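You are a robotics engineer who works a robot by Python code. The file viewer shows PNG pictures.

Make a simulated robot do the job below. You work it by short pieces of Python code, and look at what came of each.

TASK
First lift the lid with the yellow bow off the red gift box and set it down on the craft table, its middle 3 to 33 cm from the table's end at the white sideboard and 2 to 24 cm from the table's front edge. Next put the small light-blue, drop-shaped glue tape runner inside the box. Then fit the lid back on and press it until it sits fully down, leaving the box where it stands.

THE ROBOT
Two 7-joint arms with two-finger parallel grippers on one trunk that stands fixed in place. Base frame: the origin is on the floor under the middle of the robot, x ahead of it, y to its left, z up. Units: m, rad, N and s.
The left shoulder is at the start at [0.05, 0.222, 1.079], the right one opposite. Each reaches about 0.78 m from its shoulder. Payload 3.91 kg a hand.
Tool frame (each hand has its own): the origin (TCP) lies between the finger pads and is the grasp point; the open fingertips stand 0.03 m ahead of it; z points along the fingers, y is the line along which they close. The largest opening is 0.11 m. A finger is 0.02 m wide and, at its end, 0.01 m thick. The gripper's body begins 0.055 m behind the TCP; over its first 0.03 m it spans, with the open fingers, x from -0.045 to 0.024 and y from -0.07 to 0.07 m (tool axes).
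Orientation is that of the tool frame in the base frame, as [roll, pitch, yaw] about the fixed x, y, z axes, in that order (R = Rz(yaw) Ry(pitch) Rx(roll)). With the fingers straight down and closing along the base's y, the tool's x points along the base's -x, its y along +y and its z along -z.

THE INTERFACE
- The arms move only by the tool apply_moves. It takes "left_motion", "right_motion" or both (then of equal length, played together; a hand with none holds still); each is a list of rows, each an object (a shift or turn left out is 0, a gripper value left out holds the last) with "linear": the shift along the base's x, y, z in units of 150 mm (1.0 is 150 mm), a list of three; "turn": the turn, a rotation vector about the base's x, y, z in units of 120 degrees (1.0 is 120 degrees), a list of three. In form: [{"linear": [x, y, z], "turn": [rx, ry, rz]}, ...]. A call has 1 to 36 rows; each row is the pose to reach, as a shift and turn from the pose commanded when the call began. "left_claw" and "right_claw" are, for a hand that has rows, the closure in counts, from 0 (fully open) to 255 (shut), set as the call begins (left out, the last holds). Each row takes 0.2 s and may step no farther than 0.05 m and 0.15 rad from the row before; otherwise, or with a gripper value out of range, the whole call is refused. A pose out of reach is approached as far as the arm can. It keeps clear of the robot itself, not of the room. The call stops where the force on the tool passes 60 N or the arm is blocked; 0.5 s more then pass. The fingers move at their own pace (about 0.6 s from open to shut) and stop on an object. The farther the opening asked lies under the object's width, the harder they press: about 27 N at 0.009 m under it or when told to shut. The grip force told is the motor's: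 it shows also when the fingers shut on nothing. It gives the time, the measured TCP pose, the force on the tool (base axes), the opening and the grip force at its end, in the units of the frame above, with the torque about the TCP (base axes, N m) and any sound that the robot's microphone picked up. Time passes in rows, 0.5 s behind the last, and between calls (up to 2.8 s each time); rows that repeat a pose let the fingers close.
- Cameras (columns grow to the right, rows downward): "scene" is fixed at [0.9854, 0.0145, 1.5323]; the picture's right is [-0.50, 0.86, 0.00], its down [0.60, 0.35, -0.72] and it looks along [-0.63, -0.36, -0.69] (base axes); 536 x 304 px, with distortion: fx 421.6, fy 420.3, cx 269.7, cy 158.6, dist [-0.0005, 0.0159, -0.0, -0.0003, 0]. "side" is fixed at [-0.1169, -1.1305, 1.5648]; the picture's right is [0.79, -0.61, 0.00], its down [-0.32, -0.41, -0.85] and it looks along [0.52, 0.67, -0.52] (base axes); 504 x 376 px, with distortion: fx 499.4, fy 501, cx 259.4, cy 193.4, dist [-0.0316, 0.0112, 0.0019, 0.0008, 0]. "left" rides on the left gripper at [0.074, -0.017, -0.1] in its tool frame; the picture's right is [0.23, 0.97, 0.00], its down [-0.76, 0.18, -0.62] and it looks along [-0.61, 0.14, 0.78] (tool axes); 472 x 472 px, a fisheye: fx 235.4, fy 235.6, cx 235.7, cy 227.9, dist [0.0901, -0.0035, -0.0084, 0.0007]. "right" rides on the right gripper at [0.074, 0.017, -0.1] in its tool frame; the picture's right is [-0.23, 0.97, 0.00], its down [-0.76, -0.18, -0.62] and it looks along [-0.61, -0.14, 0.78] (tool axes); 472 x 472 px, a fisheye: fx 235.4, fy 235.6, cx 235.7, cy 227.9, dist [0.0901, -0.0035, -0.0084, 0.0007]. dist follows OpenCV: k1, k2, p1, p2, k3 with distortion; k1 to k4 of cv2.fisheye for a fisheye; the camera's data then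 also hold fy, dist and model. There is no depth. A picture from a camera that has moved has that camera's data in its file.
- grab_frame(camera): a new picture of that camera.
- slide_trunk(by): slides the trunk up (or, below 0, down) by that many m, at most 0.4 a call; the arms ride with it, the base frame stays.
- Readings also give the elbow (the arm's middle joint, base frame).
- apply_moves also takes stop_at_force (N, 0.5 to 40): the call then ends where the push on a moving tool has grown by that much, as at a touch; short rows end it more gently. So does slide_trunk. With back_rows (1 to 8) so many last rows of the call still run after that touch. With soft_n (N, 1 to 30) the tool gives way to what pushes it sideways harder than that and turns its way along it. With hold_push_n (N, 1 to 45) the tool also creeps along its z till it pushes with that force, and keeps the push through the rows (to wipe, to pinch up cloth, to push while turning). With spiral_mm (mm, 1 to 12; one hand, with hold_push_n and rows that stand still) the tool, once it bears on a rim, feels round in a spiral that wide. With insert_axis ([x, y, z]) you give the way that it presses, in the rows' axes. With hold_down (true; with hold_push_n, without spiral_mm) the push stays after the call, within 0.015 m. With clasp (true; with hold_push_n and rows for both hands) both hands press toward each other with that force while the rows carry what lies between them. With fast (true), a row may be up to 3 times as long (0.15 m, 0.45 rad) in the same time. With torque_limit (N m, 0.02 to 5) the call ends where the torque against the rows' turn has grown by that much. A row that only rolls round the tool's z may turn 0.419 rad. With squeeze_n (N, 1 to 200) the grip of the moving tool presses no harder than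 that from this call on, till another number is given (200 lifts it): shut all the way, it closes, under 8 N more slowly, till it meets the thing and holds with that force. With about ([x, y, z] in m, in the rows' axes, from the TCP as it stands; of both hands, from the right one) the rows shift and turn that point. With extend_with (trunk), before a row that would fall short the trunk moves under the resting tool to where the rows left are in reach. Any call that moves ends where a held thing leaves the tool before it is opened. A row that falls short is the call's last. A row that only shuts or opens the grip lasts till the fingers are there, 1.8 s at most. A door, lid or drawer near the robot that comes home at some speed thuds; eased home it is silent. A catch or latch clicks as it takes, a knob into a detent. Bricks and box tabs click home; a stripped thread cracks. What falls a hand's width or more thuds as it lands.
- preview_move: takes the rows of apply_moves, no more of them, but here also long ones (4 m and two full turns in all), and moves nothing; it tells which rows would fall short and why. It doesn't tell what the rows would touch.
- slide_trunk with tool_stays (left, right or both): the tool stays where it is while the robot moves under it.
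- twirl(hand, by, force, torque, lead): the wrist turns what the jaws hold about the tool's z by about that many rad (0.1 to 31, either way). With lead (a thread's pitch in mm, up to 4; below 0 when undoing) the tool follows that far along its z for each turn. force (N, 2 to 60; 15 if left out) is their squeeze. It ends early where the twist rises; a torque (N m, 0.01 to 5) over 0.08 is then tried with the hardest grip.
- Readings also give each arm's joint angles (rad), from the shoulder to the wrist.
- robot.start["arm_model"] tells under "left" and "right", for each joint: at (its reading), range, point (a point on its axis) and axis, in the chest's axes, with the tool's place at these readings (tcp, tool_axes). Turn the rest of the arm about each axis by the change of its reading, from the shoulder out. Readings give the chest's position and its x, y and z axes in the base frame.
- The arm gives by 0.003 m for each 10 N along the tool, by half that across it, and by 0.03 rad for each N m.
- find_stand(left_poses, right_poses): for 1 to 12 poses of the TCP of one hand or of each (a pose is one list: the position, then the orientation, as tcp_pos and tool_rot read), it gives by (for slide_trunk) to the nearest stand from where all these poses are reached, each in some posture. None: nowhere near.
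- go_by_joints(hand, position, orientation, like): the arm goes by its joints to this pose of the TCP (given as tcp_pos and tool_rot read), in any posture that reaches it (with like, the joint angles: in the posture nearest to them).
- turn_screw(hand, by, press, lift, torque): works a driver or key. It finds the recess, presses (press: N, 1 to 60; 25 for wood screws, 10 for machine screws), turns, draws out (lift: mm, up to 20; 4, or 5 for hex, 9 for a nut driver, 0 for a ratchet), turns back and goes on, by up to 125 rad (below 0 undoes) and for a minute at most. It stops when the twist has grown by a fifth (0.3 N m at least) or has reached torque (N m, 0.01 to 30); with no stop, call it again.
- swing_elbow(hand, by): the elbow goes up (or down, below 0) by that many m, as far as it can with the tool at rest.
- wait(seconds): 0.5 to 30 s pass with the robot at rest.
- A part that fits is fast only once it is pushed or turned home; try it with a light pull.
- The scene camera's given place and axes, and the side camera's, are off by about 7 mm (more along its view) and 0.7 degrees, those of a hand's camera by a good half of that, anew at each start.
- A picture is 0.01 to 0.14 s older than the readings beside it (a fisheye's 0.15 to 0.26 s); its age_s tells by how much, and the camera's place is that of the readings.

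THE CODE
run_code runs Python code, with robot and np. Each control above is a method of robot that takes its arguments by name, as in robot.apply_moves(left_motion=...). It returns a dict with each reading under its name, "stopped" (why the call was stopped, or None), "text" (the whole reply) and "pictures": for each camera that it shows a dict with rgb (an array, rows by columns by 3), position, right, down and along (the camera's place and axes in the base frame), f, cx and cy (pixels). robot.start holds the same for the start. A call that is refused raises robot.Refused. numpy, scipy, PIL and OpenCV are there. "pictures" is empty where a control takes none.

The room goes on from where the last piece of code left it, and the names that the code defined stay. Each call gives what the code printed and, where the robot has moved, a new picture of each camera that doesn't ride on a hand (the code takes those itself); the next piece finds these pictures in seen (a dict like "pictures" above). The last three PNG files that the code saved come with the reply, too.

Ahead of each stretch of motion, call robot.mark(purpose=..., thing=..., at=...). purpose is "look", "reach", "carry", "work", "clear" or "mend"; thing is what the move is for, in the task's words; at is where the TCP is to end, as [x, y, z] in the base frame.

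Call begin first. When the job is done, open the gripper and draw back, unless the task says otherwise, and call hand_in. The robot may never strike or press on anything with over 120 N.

Request:
begin()

```text
The code runs in /workdir/runs/start0.
t: 0.0
left_tcp_pos: [0.4022, -0.036, 1.0593]
left_tool_rot: [-3.141, 0.0, -3.142]
left_wrist_force: [0.6, 0.6, 0.2]
left_wrist_torque: [-0.04, 0.04, -0.03]
left_grip_width: 0.11
left_gripper_force: 0.2
left_joint angles: [1.897, 0.112, -1.408, 1.433, -1.269, 1.803, -1.758]
left_elbow: [0.3275, 0.2356, 1.1751]
right_tcp_pos: [0.3546, -0.3669, 1.1109]
right_tool_rot: [-3.141, -0.001, -3.14]
right_wrist_force: [-0.1, -0.1, -0.5]
right_wrist_torque: [0.02, -0.02, -0.01]
right_grip_width: 0.1102
right_gripper_force: 0.0
right_joint angles: [-0.11, 2.173, 0.431, 1.759, -0.923, 1.703, -2.74]
right_elbow: [0.0883, -0.4624, 1.252]
trunk travel left (down, up): [-0.321, 0.162]
chest position: [0.0009, 0.0004, 1.0791]
chest axes: [[1.0, 0.0, 0.0], [0.0, 1.0, 0.0], [0.0, 0.0, 1.0]]
at 0 s; pictures: scene, side
```

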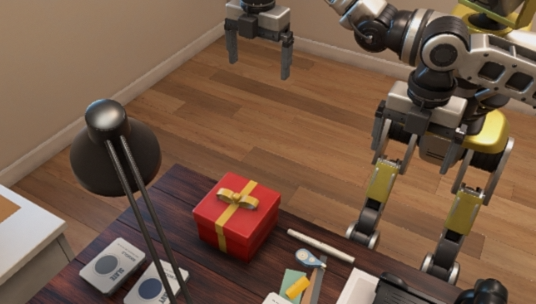

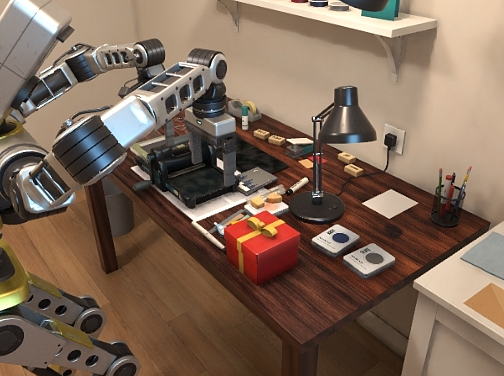

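```python
from PIL import Image
import cv2
print(robot.start.keys())
P={}
for c in ['scene','side','left','right']:
    r=robot.grab_frame(camera=c)
    P[c]=r['pictures'][c]
    print(c,{k:v for k,v in P[c].items() if k!='rgb'})
def up(p,fn,box=None,s=3):
    im=Image.fromarray(p['rgb'] if isinstance(p,dict) else p)
    if box: im=im.crop(box)
    im=im.resize((int(im.width*s),int(im.height*s)),Image.BICUBIC); im.save(fn)
up(P['right'],'r.png',s=2);up(P['left'],'l.png',s=2);up(P['scene'],'sc.png',s=3)
print(robot.start['arm_model'])
```

```text
dict_keys(['stopped', 'text', 't', 'left_tcp_pos', 'left_tool_rot', 'left_wrist_force', 'left_wrist_torque', 'left_grip_width', 'left_gripper_force', 'left_joint angles', 'left_elbow', 'right_tcp_pos', 'right_tool_rot', 'right_wrist_force', 'right_wrist_torque', 'right_grip_width', 'right_gripper_force', 'right_joint angles', 'right_elbow', 'trunk travel left (down, up)', 'chest position', 'chest axes', 'pictures', 'arm_model'])
scene {'position': array([0.9854, 0.0145, 1.5323]), 'right': array([-0.5037,  0.8639,  0.    ]), 'down': array([ 0.5962,  0.3477, -0.7236]), 'along': array([-0.6251, -0.3645, -0.6902]), 'f': 421.6, 'cx': 269.7, 'cy': 158.6, 'fy': 420.3, 'dist': array([-0.0005,  0.0159, -0.    , -0.0003,  0.    ]), 'model': 'radial', 'age_s': 0.027}
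side {'position': array([-0.1169, -1.1305,  1.5648]), 'right': array([ 0.7893, -0.614 ,  0.    ]), 'down': array([-0.3195, -0.4106, -0.854 ]), 'along': array([ 0.5244,  0.674 , -0.5203]), 'f': 499.4, 'cx': 259.4, 'cy': 193.4, 'fy': 501.0, 'dist': array([-0.0316,  0.0112,  0.0019,  0.0008,  0.    ]), 'model': 'radial', 'age_s': 0.033}
left {'position': array([ 0.3288, -0.0526,  1.158 ]), 'right': array([-0.2285,  0.9736, -0.0012]), 'down': array([0.7619, 0.1796, 0.6223]), 'along': array([ 0.606 ,  0.1412, -0.7828]), 'f': 235.4, 'cx': 235.7, 'cy': 227.9, 'fy': 235.6, 'dist': array([ 0.0901, -0.0035, -0.0084,  0.0007]), 'model': 'fisheye', 'age_s': 0.191}
right {'position': array([ 0.2814, -0.3516,  1.2122]), 'right': array([ 2.271e-01,  9.739e-01, -2.000e-04]), 'down': array([ 0.7621, -0.1777,  0.6226]), 'along': array([ 0.6063, -0.1415, -0.7825]), 'f': 235.4, 'cx': 235.7, 'cy': 227.9, 'fy': 235.6, 'dist': array([ 0.0901, -0.0035, -0.0084,  0.0007]), 'model': 'fisheye', 'age_s': 0.23}
{'left': {'at': [1.8963, 0.11083, -1.40935, 1.43239, -1.26938, 1.80205, -1.75737], 'range': [[-1.15192, 2.96706], [-0.40143, 2.56563], [-2.56563, 2.56563], [0.03491, 2.51327], [-2.86234, 2.86234], [-2.00713, 2.00713], [-3.00197, 3.00197]], 'point': [[0.05, 0.1578, 0.0], [0.05, 0.2222, 0.0], [0.1341, 0.2321, 0.0284], [0.3313, 0.2356, 0.0983], [0.3665, 0.1523, 0.1253], [0.4021, -0.0349, 0.1702], [0.4021, -0.0349, 0.1152]], 'axis': [[0.0, -1.0, 0.0], [-0.3198, 0.0, 0.9475], [-0.9417, -0.1107, -0.3179], [0.3325, -0.1598, -0.9295], [-0.1816, 0.9563, -0.2293], [0.9824, 0.1866, 0.0], [-0.0001, 0.0001, 1.0]], 'slides': [False, False, False, False, False, False, False], 'tcp': [0.4021, -0.035, -0.0198], 'tool_axes': [[-1.0, -0.0011, -0.0001], [-0.0011, 1.0, -0.0001], [0.0001, -0.0001, -1.0]]}, 'right':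 {'at': [-0.1103, 2.17311, 0.43092, 1.75947, -0.92241, 1.70327, -2.74034], 'range': [[-1.15192, 2.96706], [-0.40143, 2.56563], [-2.56563, 2.56563], [0.03491, 2.51327], [-2.86234, 2.86234], [-2.00713, 2.00713], [-3.00197, 3.00197]], 'point': [[0.05, -0.1578, 0.0], [0.05, -0.2222, 0.0], [0.0556, -0.2958, 0.0503], [0.0874, -0.4627, 0.1724], [0.1763, -0.4424, 0.1966], [0.355, -0.3666, 0.2224], [0.355, -0.3666, 0.1674]], 'axis': [[0.0, -1.0, 0.0], [-0.9939, 0.0, 0.1102], [0.0624, -0.824, 0.5631], [-0.3327, 0.5147, 0.7902], [0.9126, 0.387, 0.1321], [-0.3905, 0.9206, 0.0001], [0.0001, 0.0001, -1.0]], 'slides': [False, False, False, False, False, False, False], 'tcp': [0.355, -0.3665, 0.0324], 'tool_axes': [[-1.0, 0.0001, -0.0001], [0.0001, 1.0, 0.0001], [0.0001, 0.0001, -1.0]]}}
at 0 s; pictures: r.png, l.png, sc.png
```

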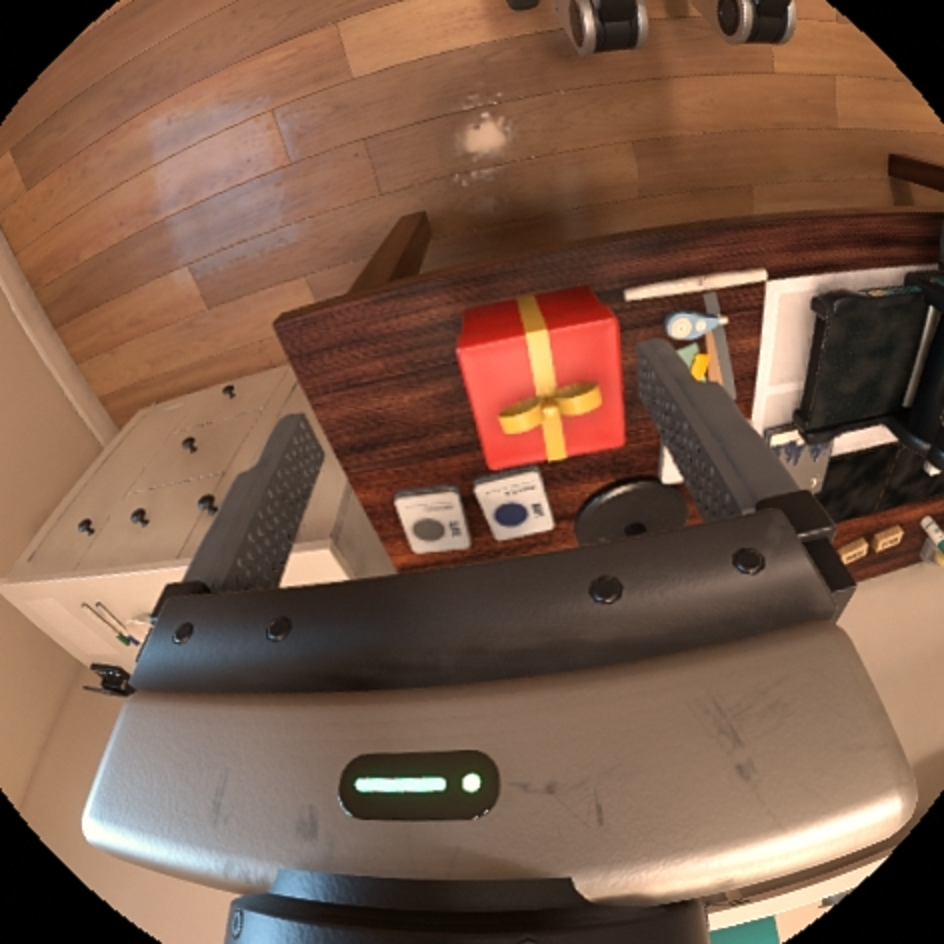

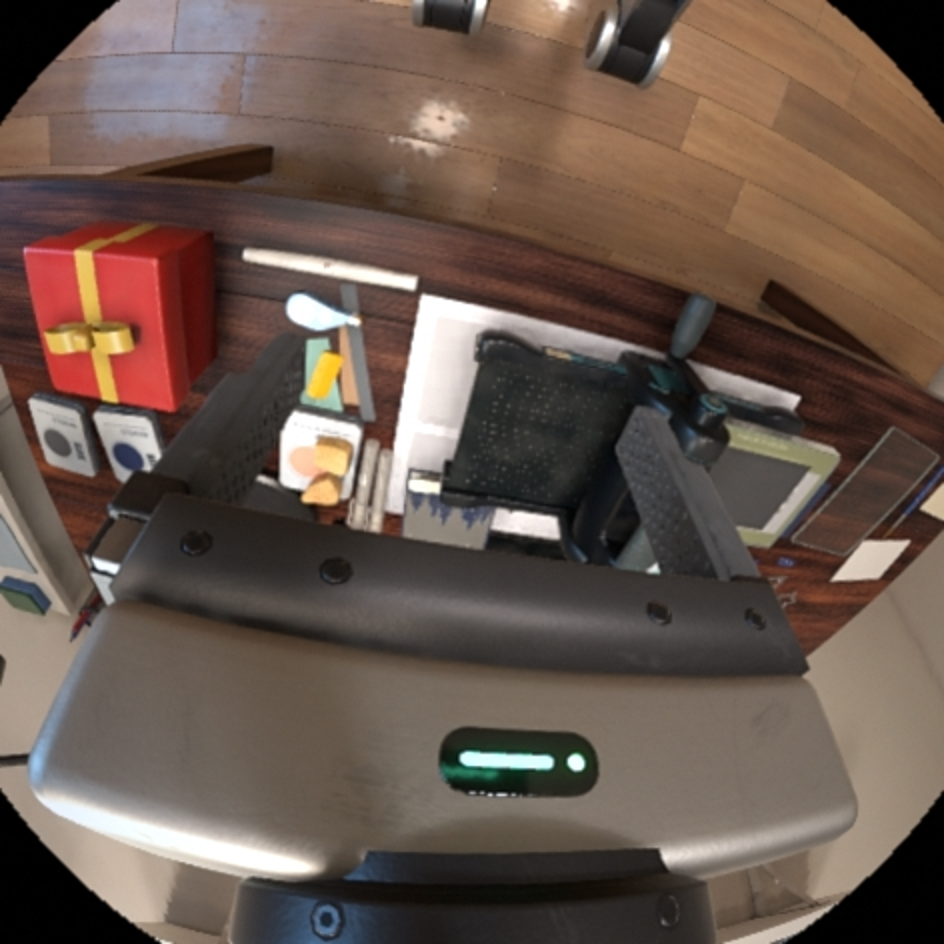

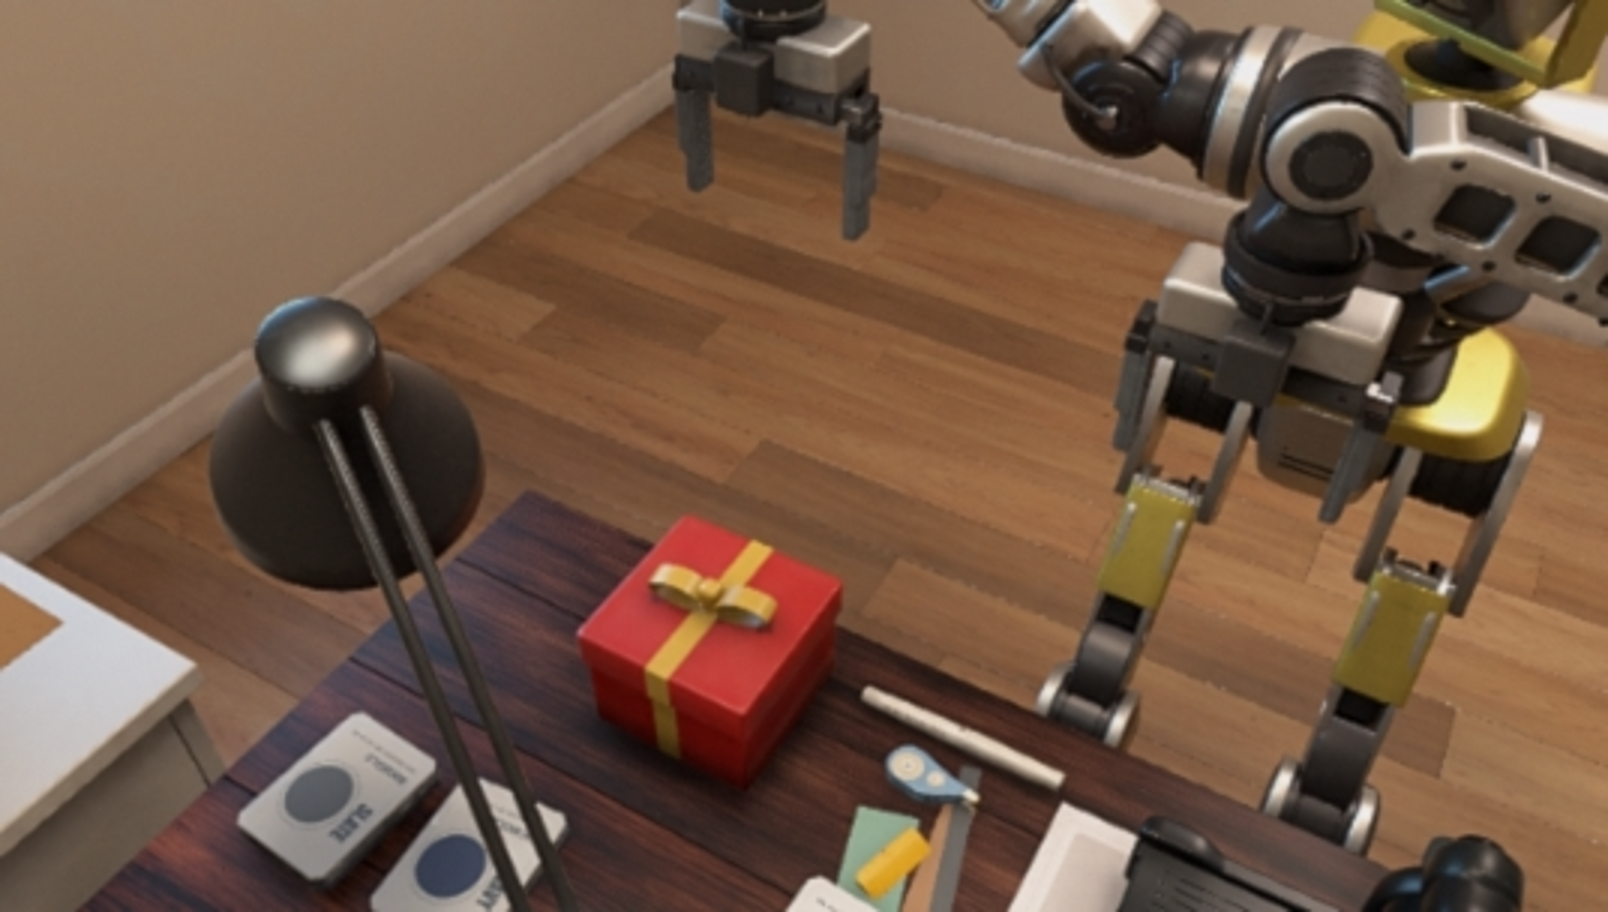

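```python
from PIL import ImageDraw
def crop(p,fn,box,s=8,pts=None,grid=10,gamma=1.0):
    a=p['rgb'] if isinstance(p,dict) else p
    if gamma!=1: a=(255*(a/255.)**gamma).astype(np.uint8)
    im=Image.fromarray(a).crop(box)
    im=im.resize((int(im.width*s),int(im.height*s)),Image.BICUBIC)
    d=ImageDraw.Draw(im)
    if grid:
        for x in range((box[0]//grid+1)*grid,box[2],grid):
            X=(x-box[0]+.5)*s; d.line([(X,0),(X,8)],fill='white'); d.text((X+2,8),str(x),fill='white')
        for y in range((box[1]//grid+1)*grid,box[3],grid):
            Y=(y-box[1]+.5)*s; d.line([(0,Y),(8,Y)],fill='white'); d.text((10,Y-4),str(y),fill='white')
    if pts is not None:
        for u,v in pts:
            X=(u-box[0]+.5)*s;Y=(v-box[1]+.5)*s
            d.ellipse([X-2,Y-2,X+2,Y+2],outline=(0,255,255))
    if fn: im.save(fn)
    return im
def ray(p,uv):
    K=np.array([[p['f'],0,p['cx']],[0,p['fy'],p['cy']],[0,0,1]])
    pt=np.array(uv,float).reshape(-1,1,2)
    if p['model']=='fisheye': n=cv2.fisheye.undistortPoints(pt,K,np.array(p['dist'],float))
    else: n=cv2.undistortPoints(pt,K,np.array(p['dist'],float))
    n=n.reshape(2)
    d=n[0]*p['right']+n[1]*p['down']+p['along']
    return np.array(p['position']),d/np.linalg.norm(d)
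def proj(p,X):
    X=np.array(X,float).reshape(-1,3)
    R=np.array([p['right'],p['down'],p['along']])
    Xc=(X-p['position'])@R.T
    K=np.array([[p['f'],0,p['cx']],[0,p['fy'],p['cy']],[0,0,1]])
    if p['model']=='fisheye':
        r=np.hypot(Xc[:,0],Xc[:,1]);th=np.arctan2(r,Xc[:,2]);k=p['dist']
        td=th*(1+k[0]*th**2+k[1]*th**4+k[2]*th**6+k[3]*th**8)
        return np.c_[p['cx']+p['f']*td*Xc[:,0]/r,p['cy']+p['fy']*td*Xc[:,1]/r]
    return cv2.projectPoints(Xc,np.zeros(3),np.zeros(3),K,np.array(p['dist'],float))[0].reshape(-1,2)
def tri(obs):
    A=np.zeros((3,3));b=np.zeros(3)
    for p,uv in obs:
        o,d=ray(p,uv);M=np.eye(3)-np.outer(d,d);A+=M;b+=M@o
    X=np.linalg.solve(A,b)
    return X,[np.round(proj(p,X)[0]-uv,1) for p,uv in obs]
def onz(p,uv,z):
    o,d=ray(p,uv);return o+d*(z-o[2])/d[2]
crop(P['scene'],'a.png',(180,160,360,300),8)
crop(P['side'],'b.png',(185,190,325,300),10)
crop(P['right'],'c.png',(215,125,395,255),8)
```

```text
at 0 s; pictures: a.png, b.png, c.png
```

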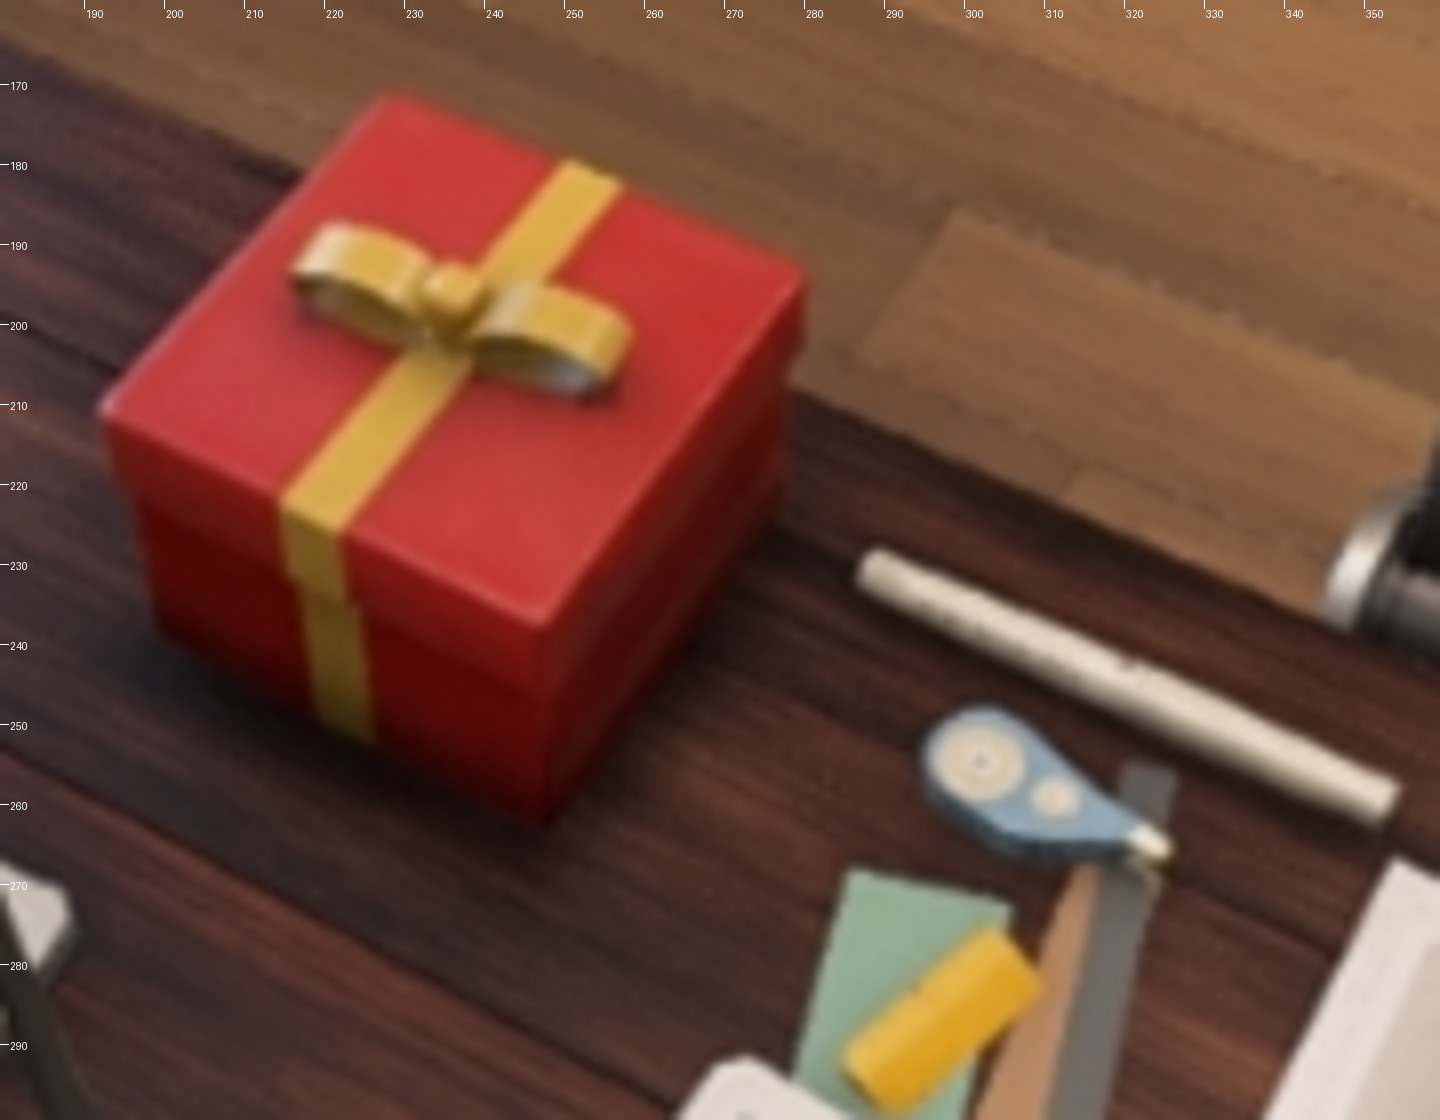

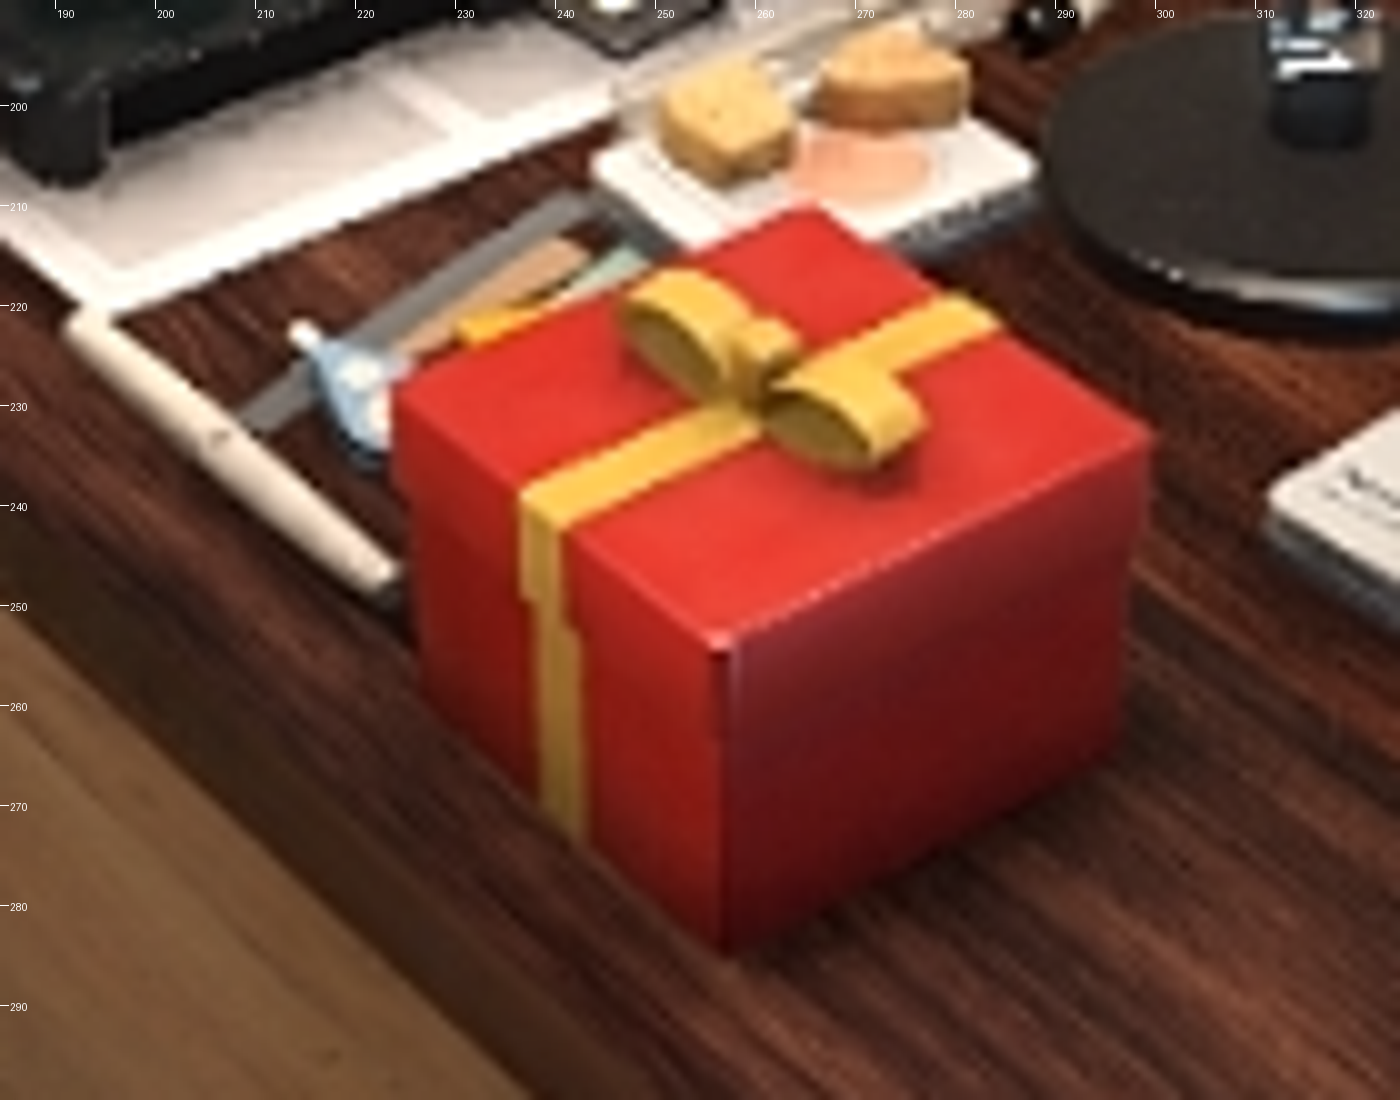

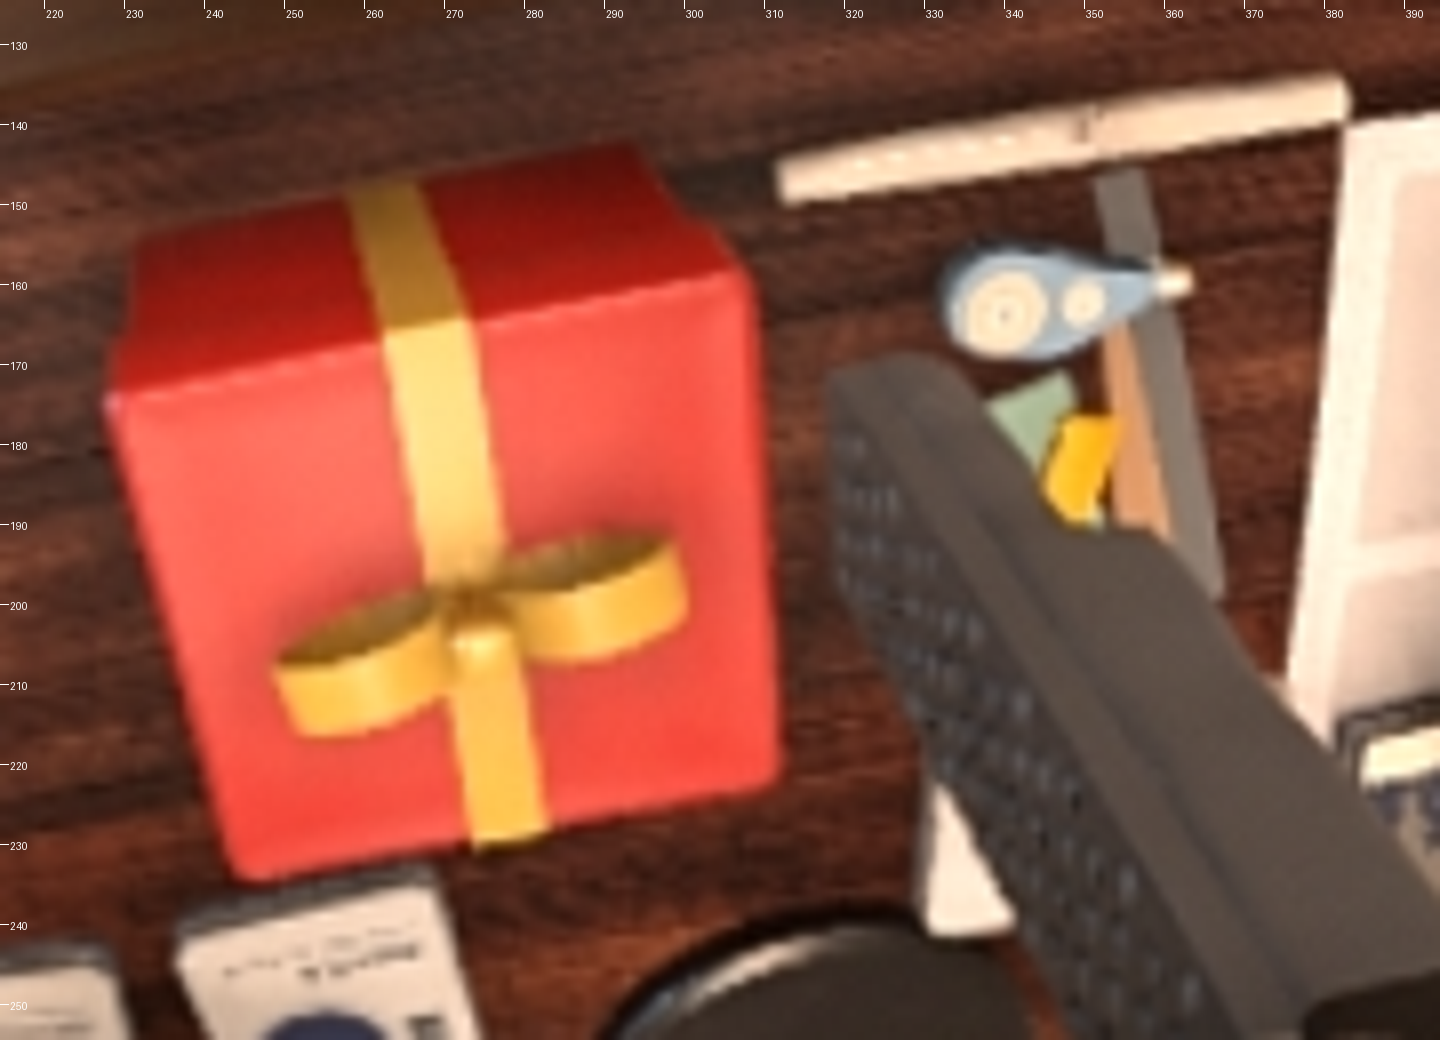

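```python
crop(P['left'],'a.png',(0,95,220,265),7)
crop(P['side'],'b.png',(240,70,504,376),4.5,grid=20)
crop(P['right'],'c.png',(120,120,300,300),7)
```

```text
at 0 s; pictures: a.png, b.png, c.png
```

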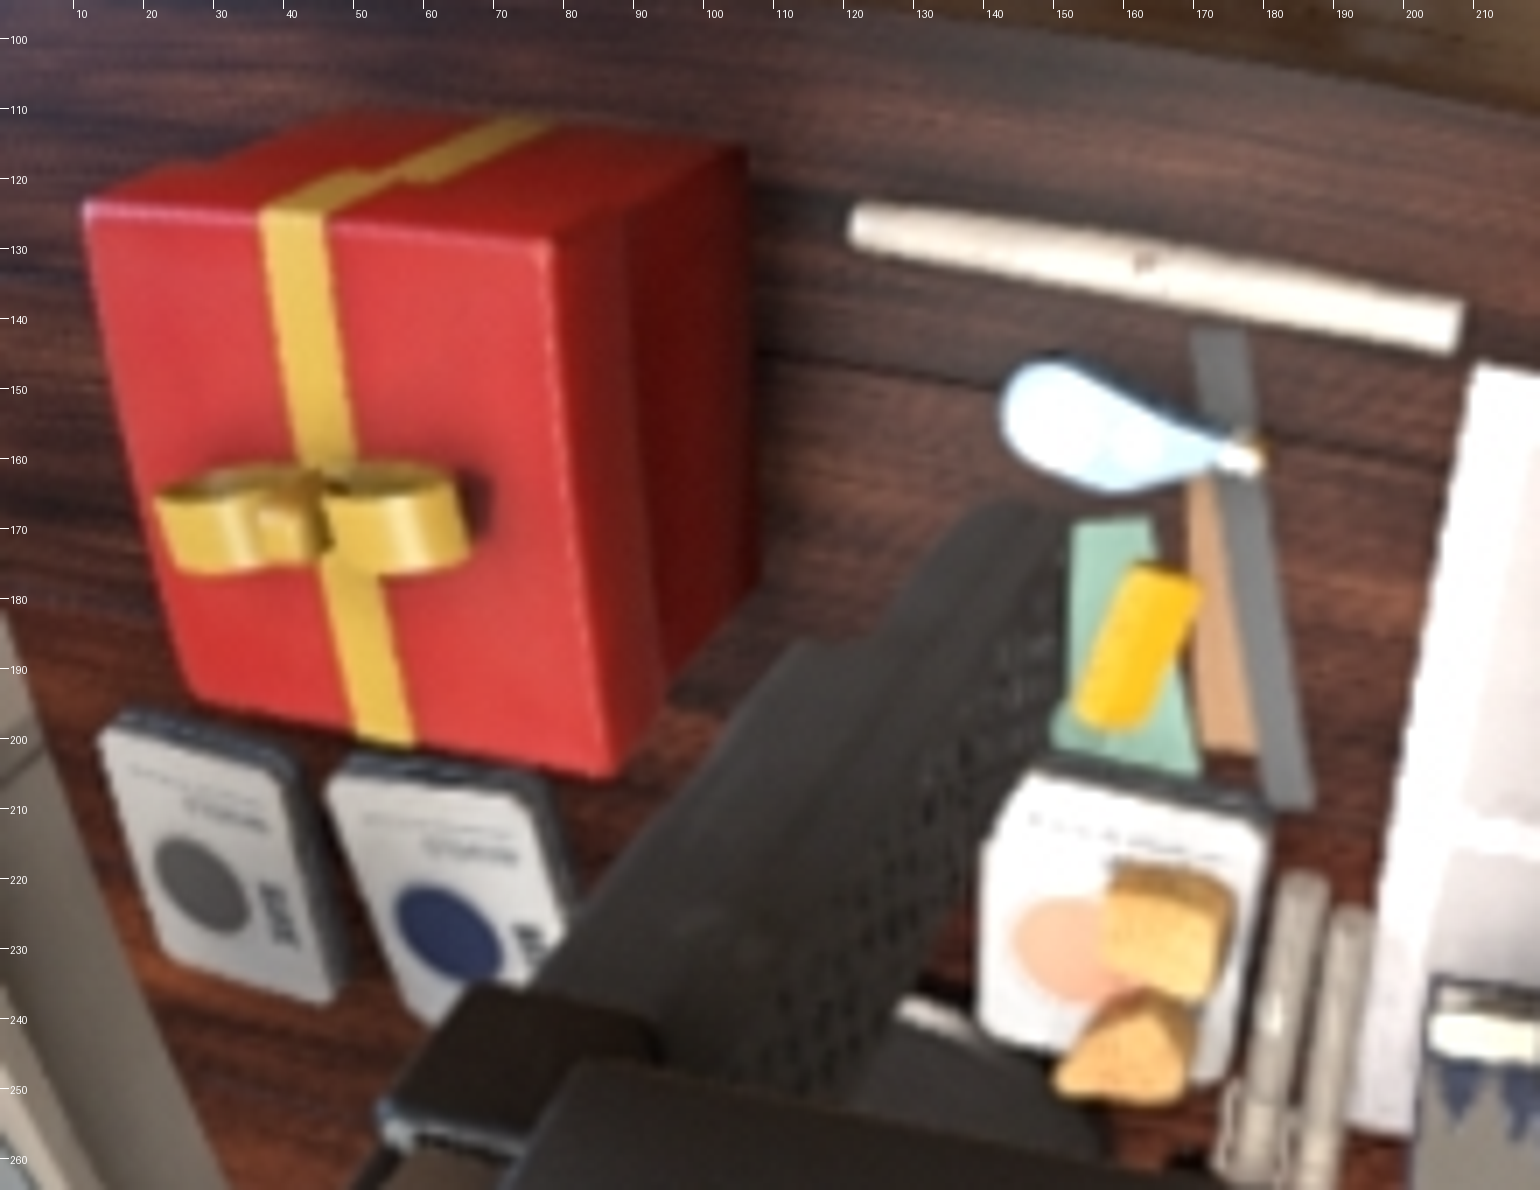

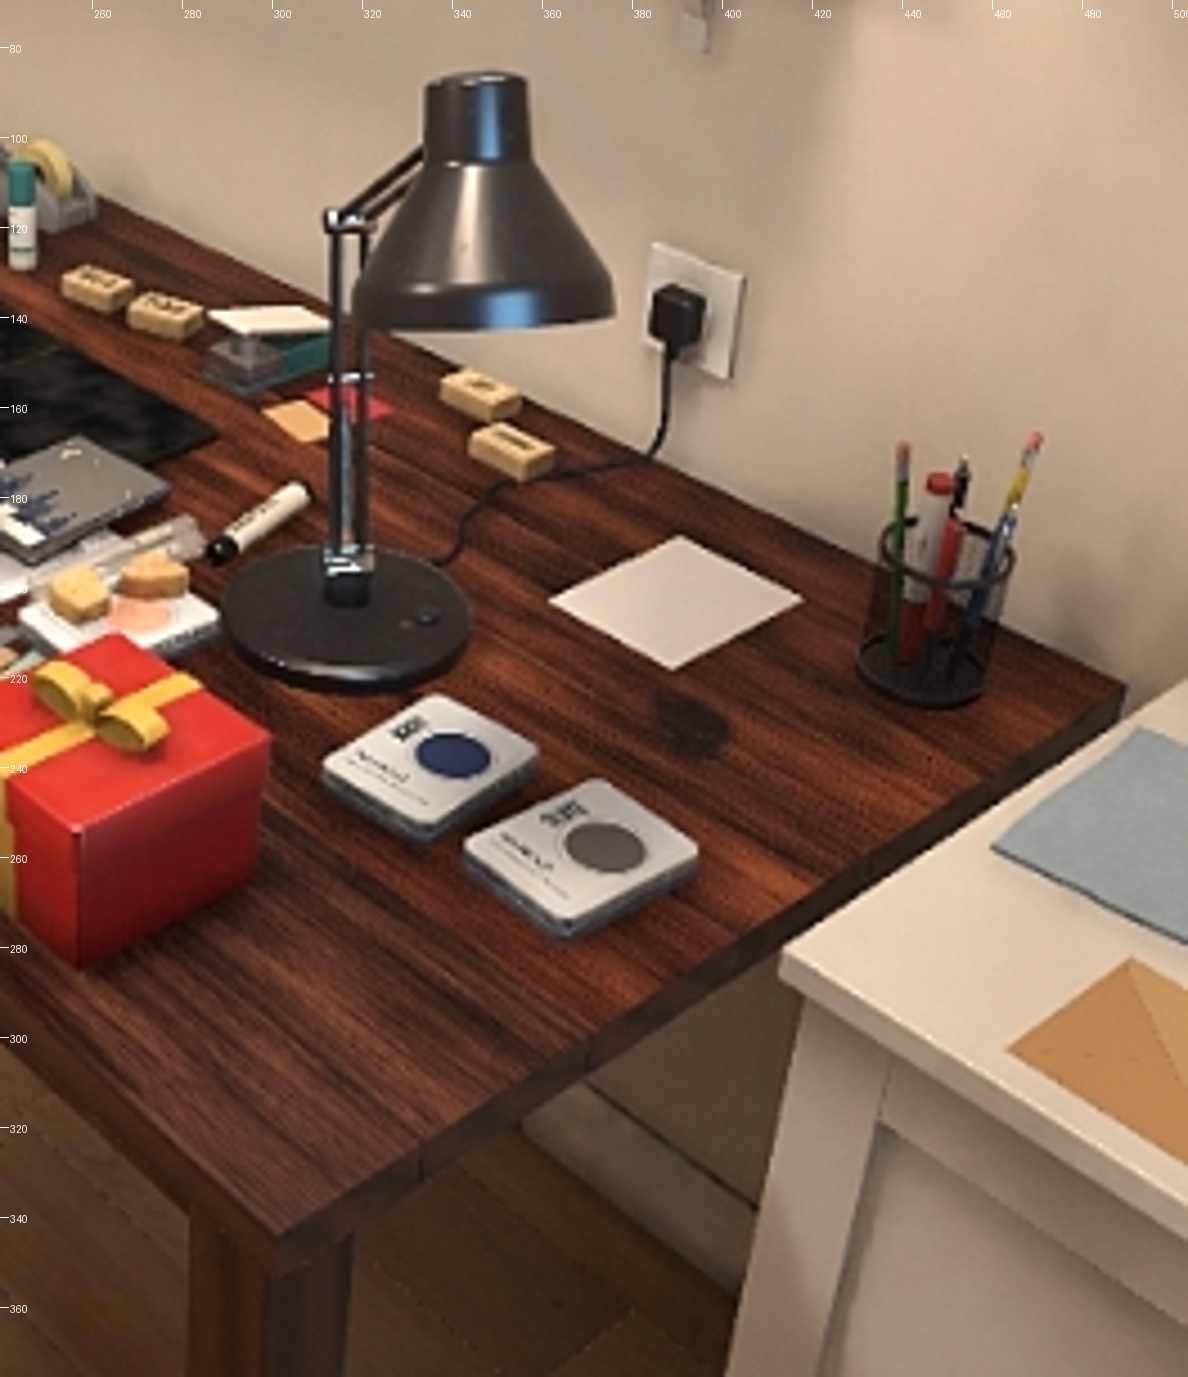

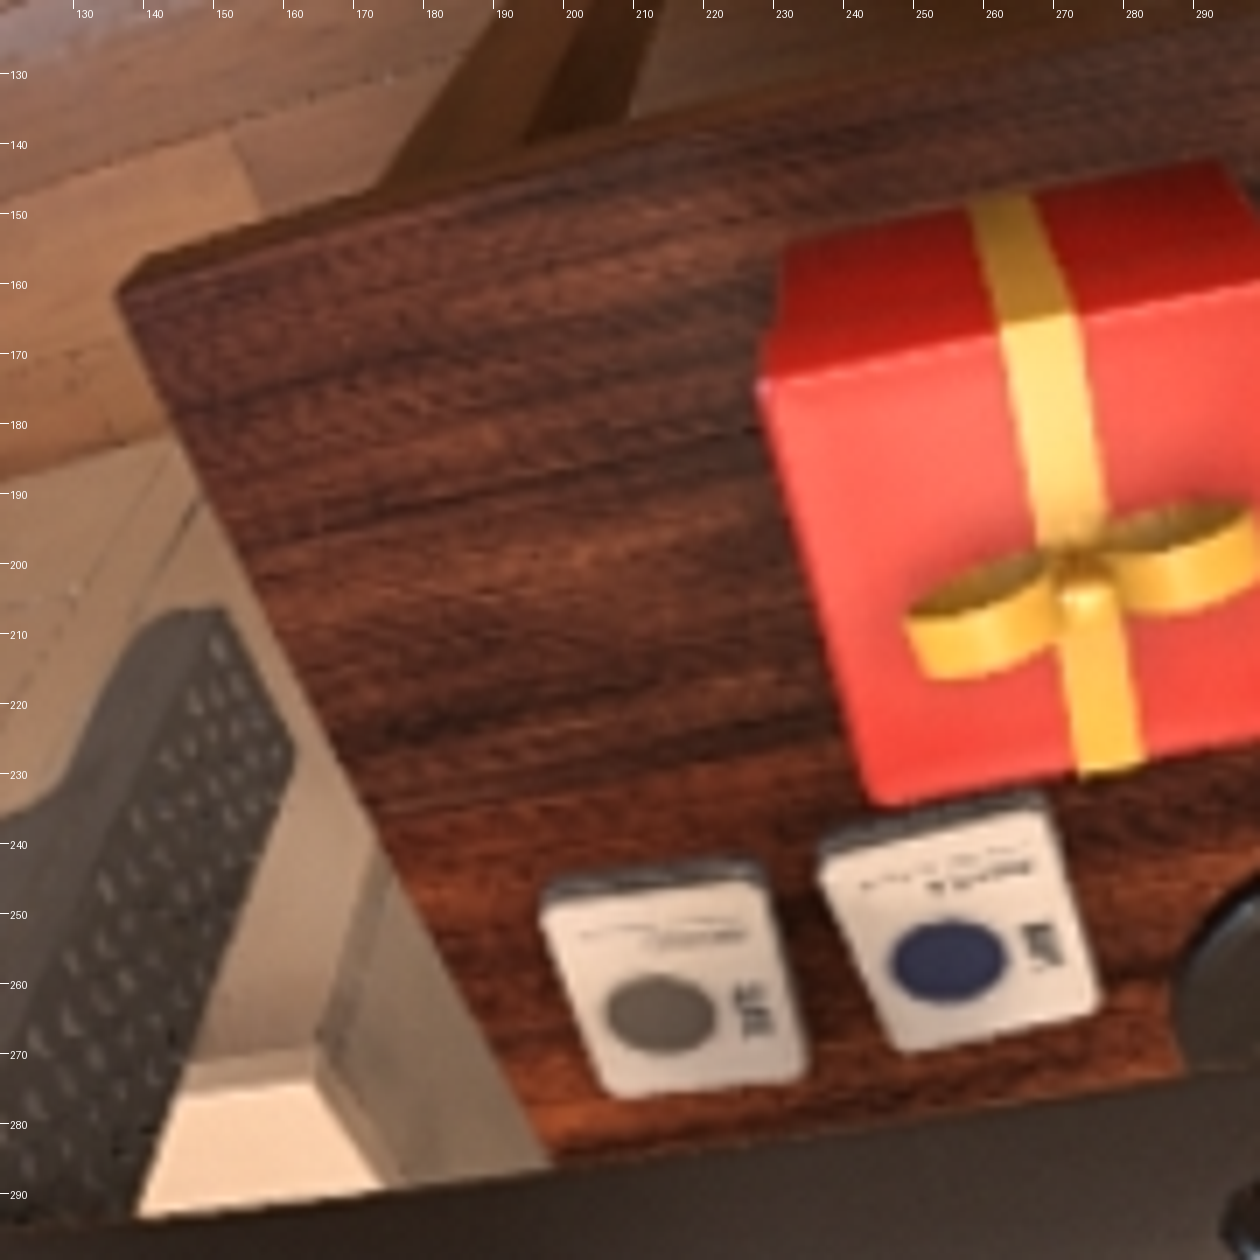

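```python
from scipy.optimize import least_squares
from scipy.spatial.transform import Rotation as Rot
np.set_printoptions(precision=4,suppress=True)
def cv(b,s): return lambda X,Y:(b[0]+X/s-.5,b[1]+Y/s-.5)
sc=cv((180,160),8);sc3=cv((0,0),3);sd=cv((185,190),10);sd2=cv((240,70),4.5);rt=cv((215,125),8);rt2=cv((120,120),7);lf=cv((0,95),7)
OB={
'A':dict(scene=sc(390,90),side=sd(722,648),right=rt(106,400),left=lf(84,205)),
'B':dict(scene=sc(808,270),side=sd(390,392),right=rt(750,268),left=lf(551,241)),
'C':dict(scene=sc(543,628),side=sd(808,200),right=rt(782,780),left=lf(614,779)),
'D':dict(scene=sc(98,408),side=sd(1153,435),right=rt(238,884),left=lf(192,696)),
'Ab':dict(side=sd(725,955),right=rt(135,238),left=lf(345,108)),
'Bb':dict(scene=sc(782,512),side=sd(425,690),right=rt(635,142),left=lf(748,148)),
'Cb':dict(scene=sc(548,828),left=lf(762,585)),
'Db':dict(scene=sc(160,632),side=sd(1120,748)),
'hub':dict(scene=sc(981,762),right=rt(1005,315)),
'hub2':dict(scene=sc(1056,798),right=rt(1084,302),side=sd(362,376)),
'tip':dict(scene=sc(1168,850),right=rt(1190,282),side=sd(294,326),left=lf(1260,464)),
'pen':dict(scene=sc(1130,662),right=rt(1085,125),left=lf(1146,262),side=sd(220,436)),
'tc':dict(scene=sc3(527,490),side=sd2(277,1236),right=rt2(115,295)),
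'gray':dict(scene=sc3(319,795),side=sd2(605,847),right=rt2(661,1014),left=lf(202,886)),
'navy':dict(scene=sc3(450,866),side=sd2(452,756),right=rt2(948,961),left=lf(449,932)),
'g1':dict(scene=sc(850,868),left=lf(1073,523)),
'g2':dict(scene=sc(1012,906),left=lf(1150,517),right=rt(1068,370)),
'w':dict(scene=sc(1396,858),left=lf(1478,362),right=rt(1345,125)),
's1':dict(scene=sc(1124,760),left=lf(1192,328),right=rt(1094,176)),
's2':dict(scene=sc(1176,768),left=lf(1245,328),right=rt(1142,168)),
}
for k,o in OB.items(): print(k,*tri([(P[c],uv) for c,uv in o.items()]))
def adj(p,d):
    q=dict(p);R=Rot.from_rotvec(d[3:]).as_matrix()
    q['position']=p['position']+d[:3]
    for k in('right','down','along'): q[k]=R@p[k]
    return q
cams=['scene','side','left','right'];names=list(OB)
X0=np.array([tri([(P[c],uv) for c,uv in OB[k].items()])[0] for k in names])
def res(v):
    r=[];Q={}
    for i,c in enumerate(cams):
        d=v[6*i:6*i+6];Q[c]=adj(P[c],d);f=1 if i<2 else .55
        r+=list(d[:3]/(.005*f))+list(d[3:]/(.008*f))
    X=v[24:].reshape(-1,3)
    for k,x in zip(names,X):
        for c,uv in OB[k].items(): r+=list((proj(Q[c],x)[0]-uv)/.5)
    return np.array(r)
s=least_squares(res,np.r_[np.zeros(24),X0.ravel()],loss='soft_l1',x_scale=.01)
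print(s.x[:24].reshape(4,6),s.cost)
Q={c:adj(P[c],s.x[6*i:6*i+6]) for i,c in enumerate(cams)}
for k,o in OB.items(): print(k,*tri([(Q[c],uv) for c,uv in o.items()]))
crop(P['scene'],'a.png',(215,0,305,90),10)
crop(P['scene'],'b.png',(360,80,480,190),10)
crop(P['side'],'c.png',(170,100,260,200),10,gamma=.7)
```

```text
A [ 0.4466 -0.4045  0.8423] [array([1.9, 1.9]), array([ 2.3, -1. ]), array([-0.2, -2.2]), array([-3. , -0.5])]
B [ 0.4456 -0.2673  0.8409] [array([2.3, 2.2]), array([ 1.6, -1.7]), array([-1.5, -2.1]), array([-3. , -1.3])]
C [ 0.5821 -0.2658  0.8435] [array([2.5, 1.9]), array([ 1.9, -1.9]), array([-0.6, -2. ]), array([-2.6, -1.3])]
D [ 0.5824 -0.4035  0.8442] [array([2.1, 1.8]), array([ 2.4, -1.6]), array([ 0.2, -2.4]), array([-2.7, -0.5])]
Ab [ 0.4505 -0.3981  0.7402] [array([ 1.6, -0.4]), array([ 1.1, -1.6]), array([-0.6, -0.4])]
Bb [ 0.4512 -0.2699  0.7416] [array([2.5, 1.2]), array([ 1.8, -0.6]), array([-0.5, -1.2]), array([-2.2, -0.6])]
Cb [ 0.5803 -0.2702  0.7473] [array([2.1, 2. ]), array([-3. , -0.2])]
Db [ 0.5747 -0.4036  0.7441] [array([ 1.9, -0.5]), array([1.8, 0.1])]
hub [ 0.511  -0.1799  0.7644] [array([ 0.9, -0. ]), array([-0.7,  0.5])]
hub2 [ 0.5074 -0.1575  0.7582] [array([1.6, 0.4]), array([-1.9, -2.1]), array([ 1.5, -1.6])]
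tip [ 0.5084 -0.122   0.7562] [array([2.6, 2.1]), array([-0.5, -1.9]), array([ 1.6, -1.8]), array([-3.1, -1.9])]
pen [ 0.46   -0.1557  0.7571] [array([2.5, 2. ]), array([-1.2, -1.3]), array([-2.8, -1.5]), array([ 1.1, -1.5])]
tc [ 0.4111 -0.607   0.7446] [array([2.1, 0. ]), array([ 3.3, -0.7]), array([-0.6, -1.1])]
gray [ 0.7382 -0.5193  0.7624] [array([2.5, 1.2]), array([ 2.4, -1.2]), array([ 0.5, -1.4]), array([-1.7, -0.1])]
navy [ 0.7336 -0.4033  0.7619] [array([2.8, 1.4]), array([ 2.3, -1.4]), array([ 0.2, -1.7]), array([-1.9, -0.2])]
g1 [ 0.5476 -0.186   0.7415] [array([6.3, 4.3]), array([-8.1, -0.4])]
g2 [ 0.538  -0.1525  0.7475] [array([2.4, 1.6]), array([-3.3,  0.2]), array([ 0. , -0.4])]
w [ 0.4751 -0.0712  0.7504] [array([2.4, 1.3]), array([-3.6, -0.1]), array([ 0.4, -0.4])]
s1 [ 0.4817 -0.146   0.7469] [array([2.7, 1.6]), array([-3.6, -0.1]), array([-0.1, -0.2])]
s2 [ 0.4791 -0.1324  0.7495] [array([2.5, 1.7]), array([-4. ,  0.3]), array([ 0.2, -0.8])]
[[ 0.      0.0017 -0.001   0.0032  0.0011 -0.0069]
 [ 0.0009 -0.0015  0.0038  0.0058 -0.0014 -0.0028]
 [-0.0002 -0.0027  0.0015 -0.0048 -0.0011  0.0002]
 [-0.0001  0.0026 -0.0027  0.0027 -0.0005  0.0005]] 30.26523480510855
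A [ 0.4466 -0.3997  0.848 ] [array([-0.2,  0.2]), array([-0.1, -0. ]), array([ 0.3, -0.2]), array([-0.4, -0. ])]
B [ 0.4459 -0.264   0.8467] [array([-0.1,  0.2]), array([-0.2, -0.3]), array([-0.5, -0.1]), array([ 0.1, -0.1])]
C [ 0.5817 -0.2631  0.8485] [array([ 0., -0.]), array([ 0. , -0.1]), array([-0.2,  0.2]), array([ 0.2, -0.2])]
D [ 0.5816 -0.3998  0.8491] [array([-0.3,  0.1]), array([ 0.1, -0.1]), array([ 0.3, -0.3]), array([-0.3, -0. ])]
Ab [ 0.4496 -0.396   0.7499] [array([-0.1,  0.1]), array([0. , 0.2]), array([-0., -0.])]
Bb [ 0.4516 -0.2666  0.7485] [array([ 0.1, -0.8]), array([0.2, 0.5]), array([0.1, 0.4]), array([0.6, 0.4])]
Cb [ 0.5787 -0.2672  0.7519] [array([0., 0.]), array([-0.1, -0. ])]
Db [ 0.5783 -0.3959  0.7497] [array([-0.2,  0. ]), array([-0.1,  0. ])]
hub [ 0.5097 -0.1744  0.7629] [array([-0.1,  0. ]), array([ 0.1, -0.1])]
hub2 [ 0.5097 -0.1521  0.7624] [array([-0. ,  0.1]), array([-0.1, -0.1]), array([-0. , -0.1])]
tip [ 0.5089 -0.1201  0.7621] [array([-0.,  0.]), array([ 0.2, -0.1]), array([ 0.3, -0. ]), array([-0.1, -0.3])]
pen [ 0.4607 -0.1535  0.7635] [array([-0. , -0.2]), array([-0.3,  0.4]), array([0.4, 0.1]), array([-0.2,  0.1])]
tc [ 0.4119 -0.5994  0.7472] [array([ 0.2, -0. ]), array([ 0.4, -0.1]), array([-0. , -0.2])]
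gray [ 0.7363 -0.5156  0.7673] [array([-0.1, -0.2]), array([-0.1,  0.2]), array([-0. ,  0.2]), array([ 0.2, -0. ])]
navy [ 0.7321 -0.4002  0.7671] [array([ 0.3, -0.2]), array([0.1, 0.1]), array([-0.1,  0. ]), array([0.1, 0.2])]
g1 [ 0.5467 -0.1841  0.7444] [array([3.8, 2.7]), array([-4.9, -0.3])]
g2 [ 0.5367 -0.1506  0.7497] [array([ 0., -0.]), array([0., 0.]), array([-0.1,  0. ])]
w [ 0.4746 -0.0694  0.7512] [array([-0.3,  0. ]), array([0.1, 0. ]), array([ 0.2, -0.1])]
s1 [ 0.4808 -0.144   0.749 ] [array([ 0.2, -0. ]), array([ 0. , -0.1]), array([-0.2,  0.2])]
s2 [ 0.4782 -0.1304  0.7514] [array([0. , 0.1]), array([-0.4,  0.3]), array([ 0.2, -0.4])]
at 0 s; pictures: a.png, b.png, c.png
```

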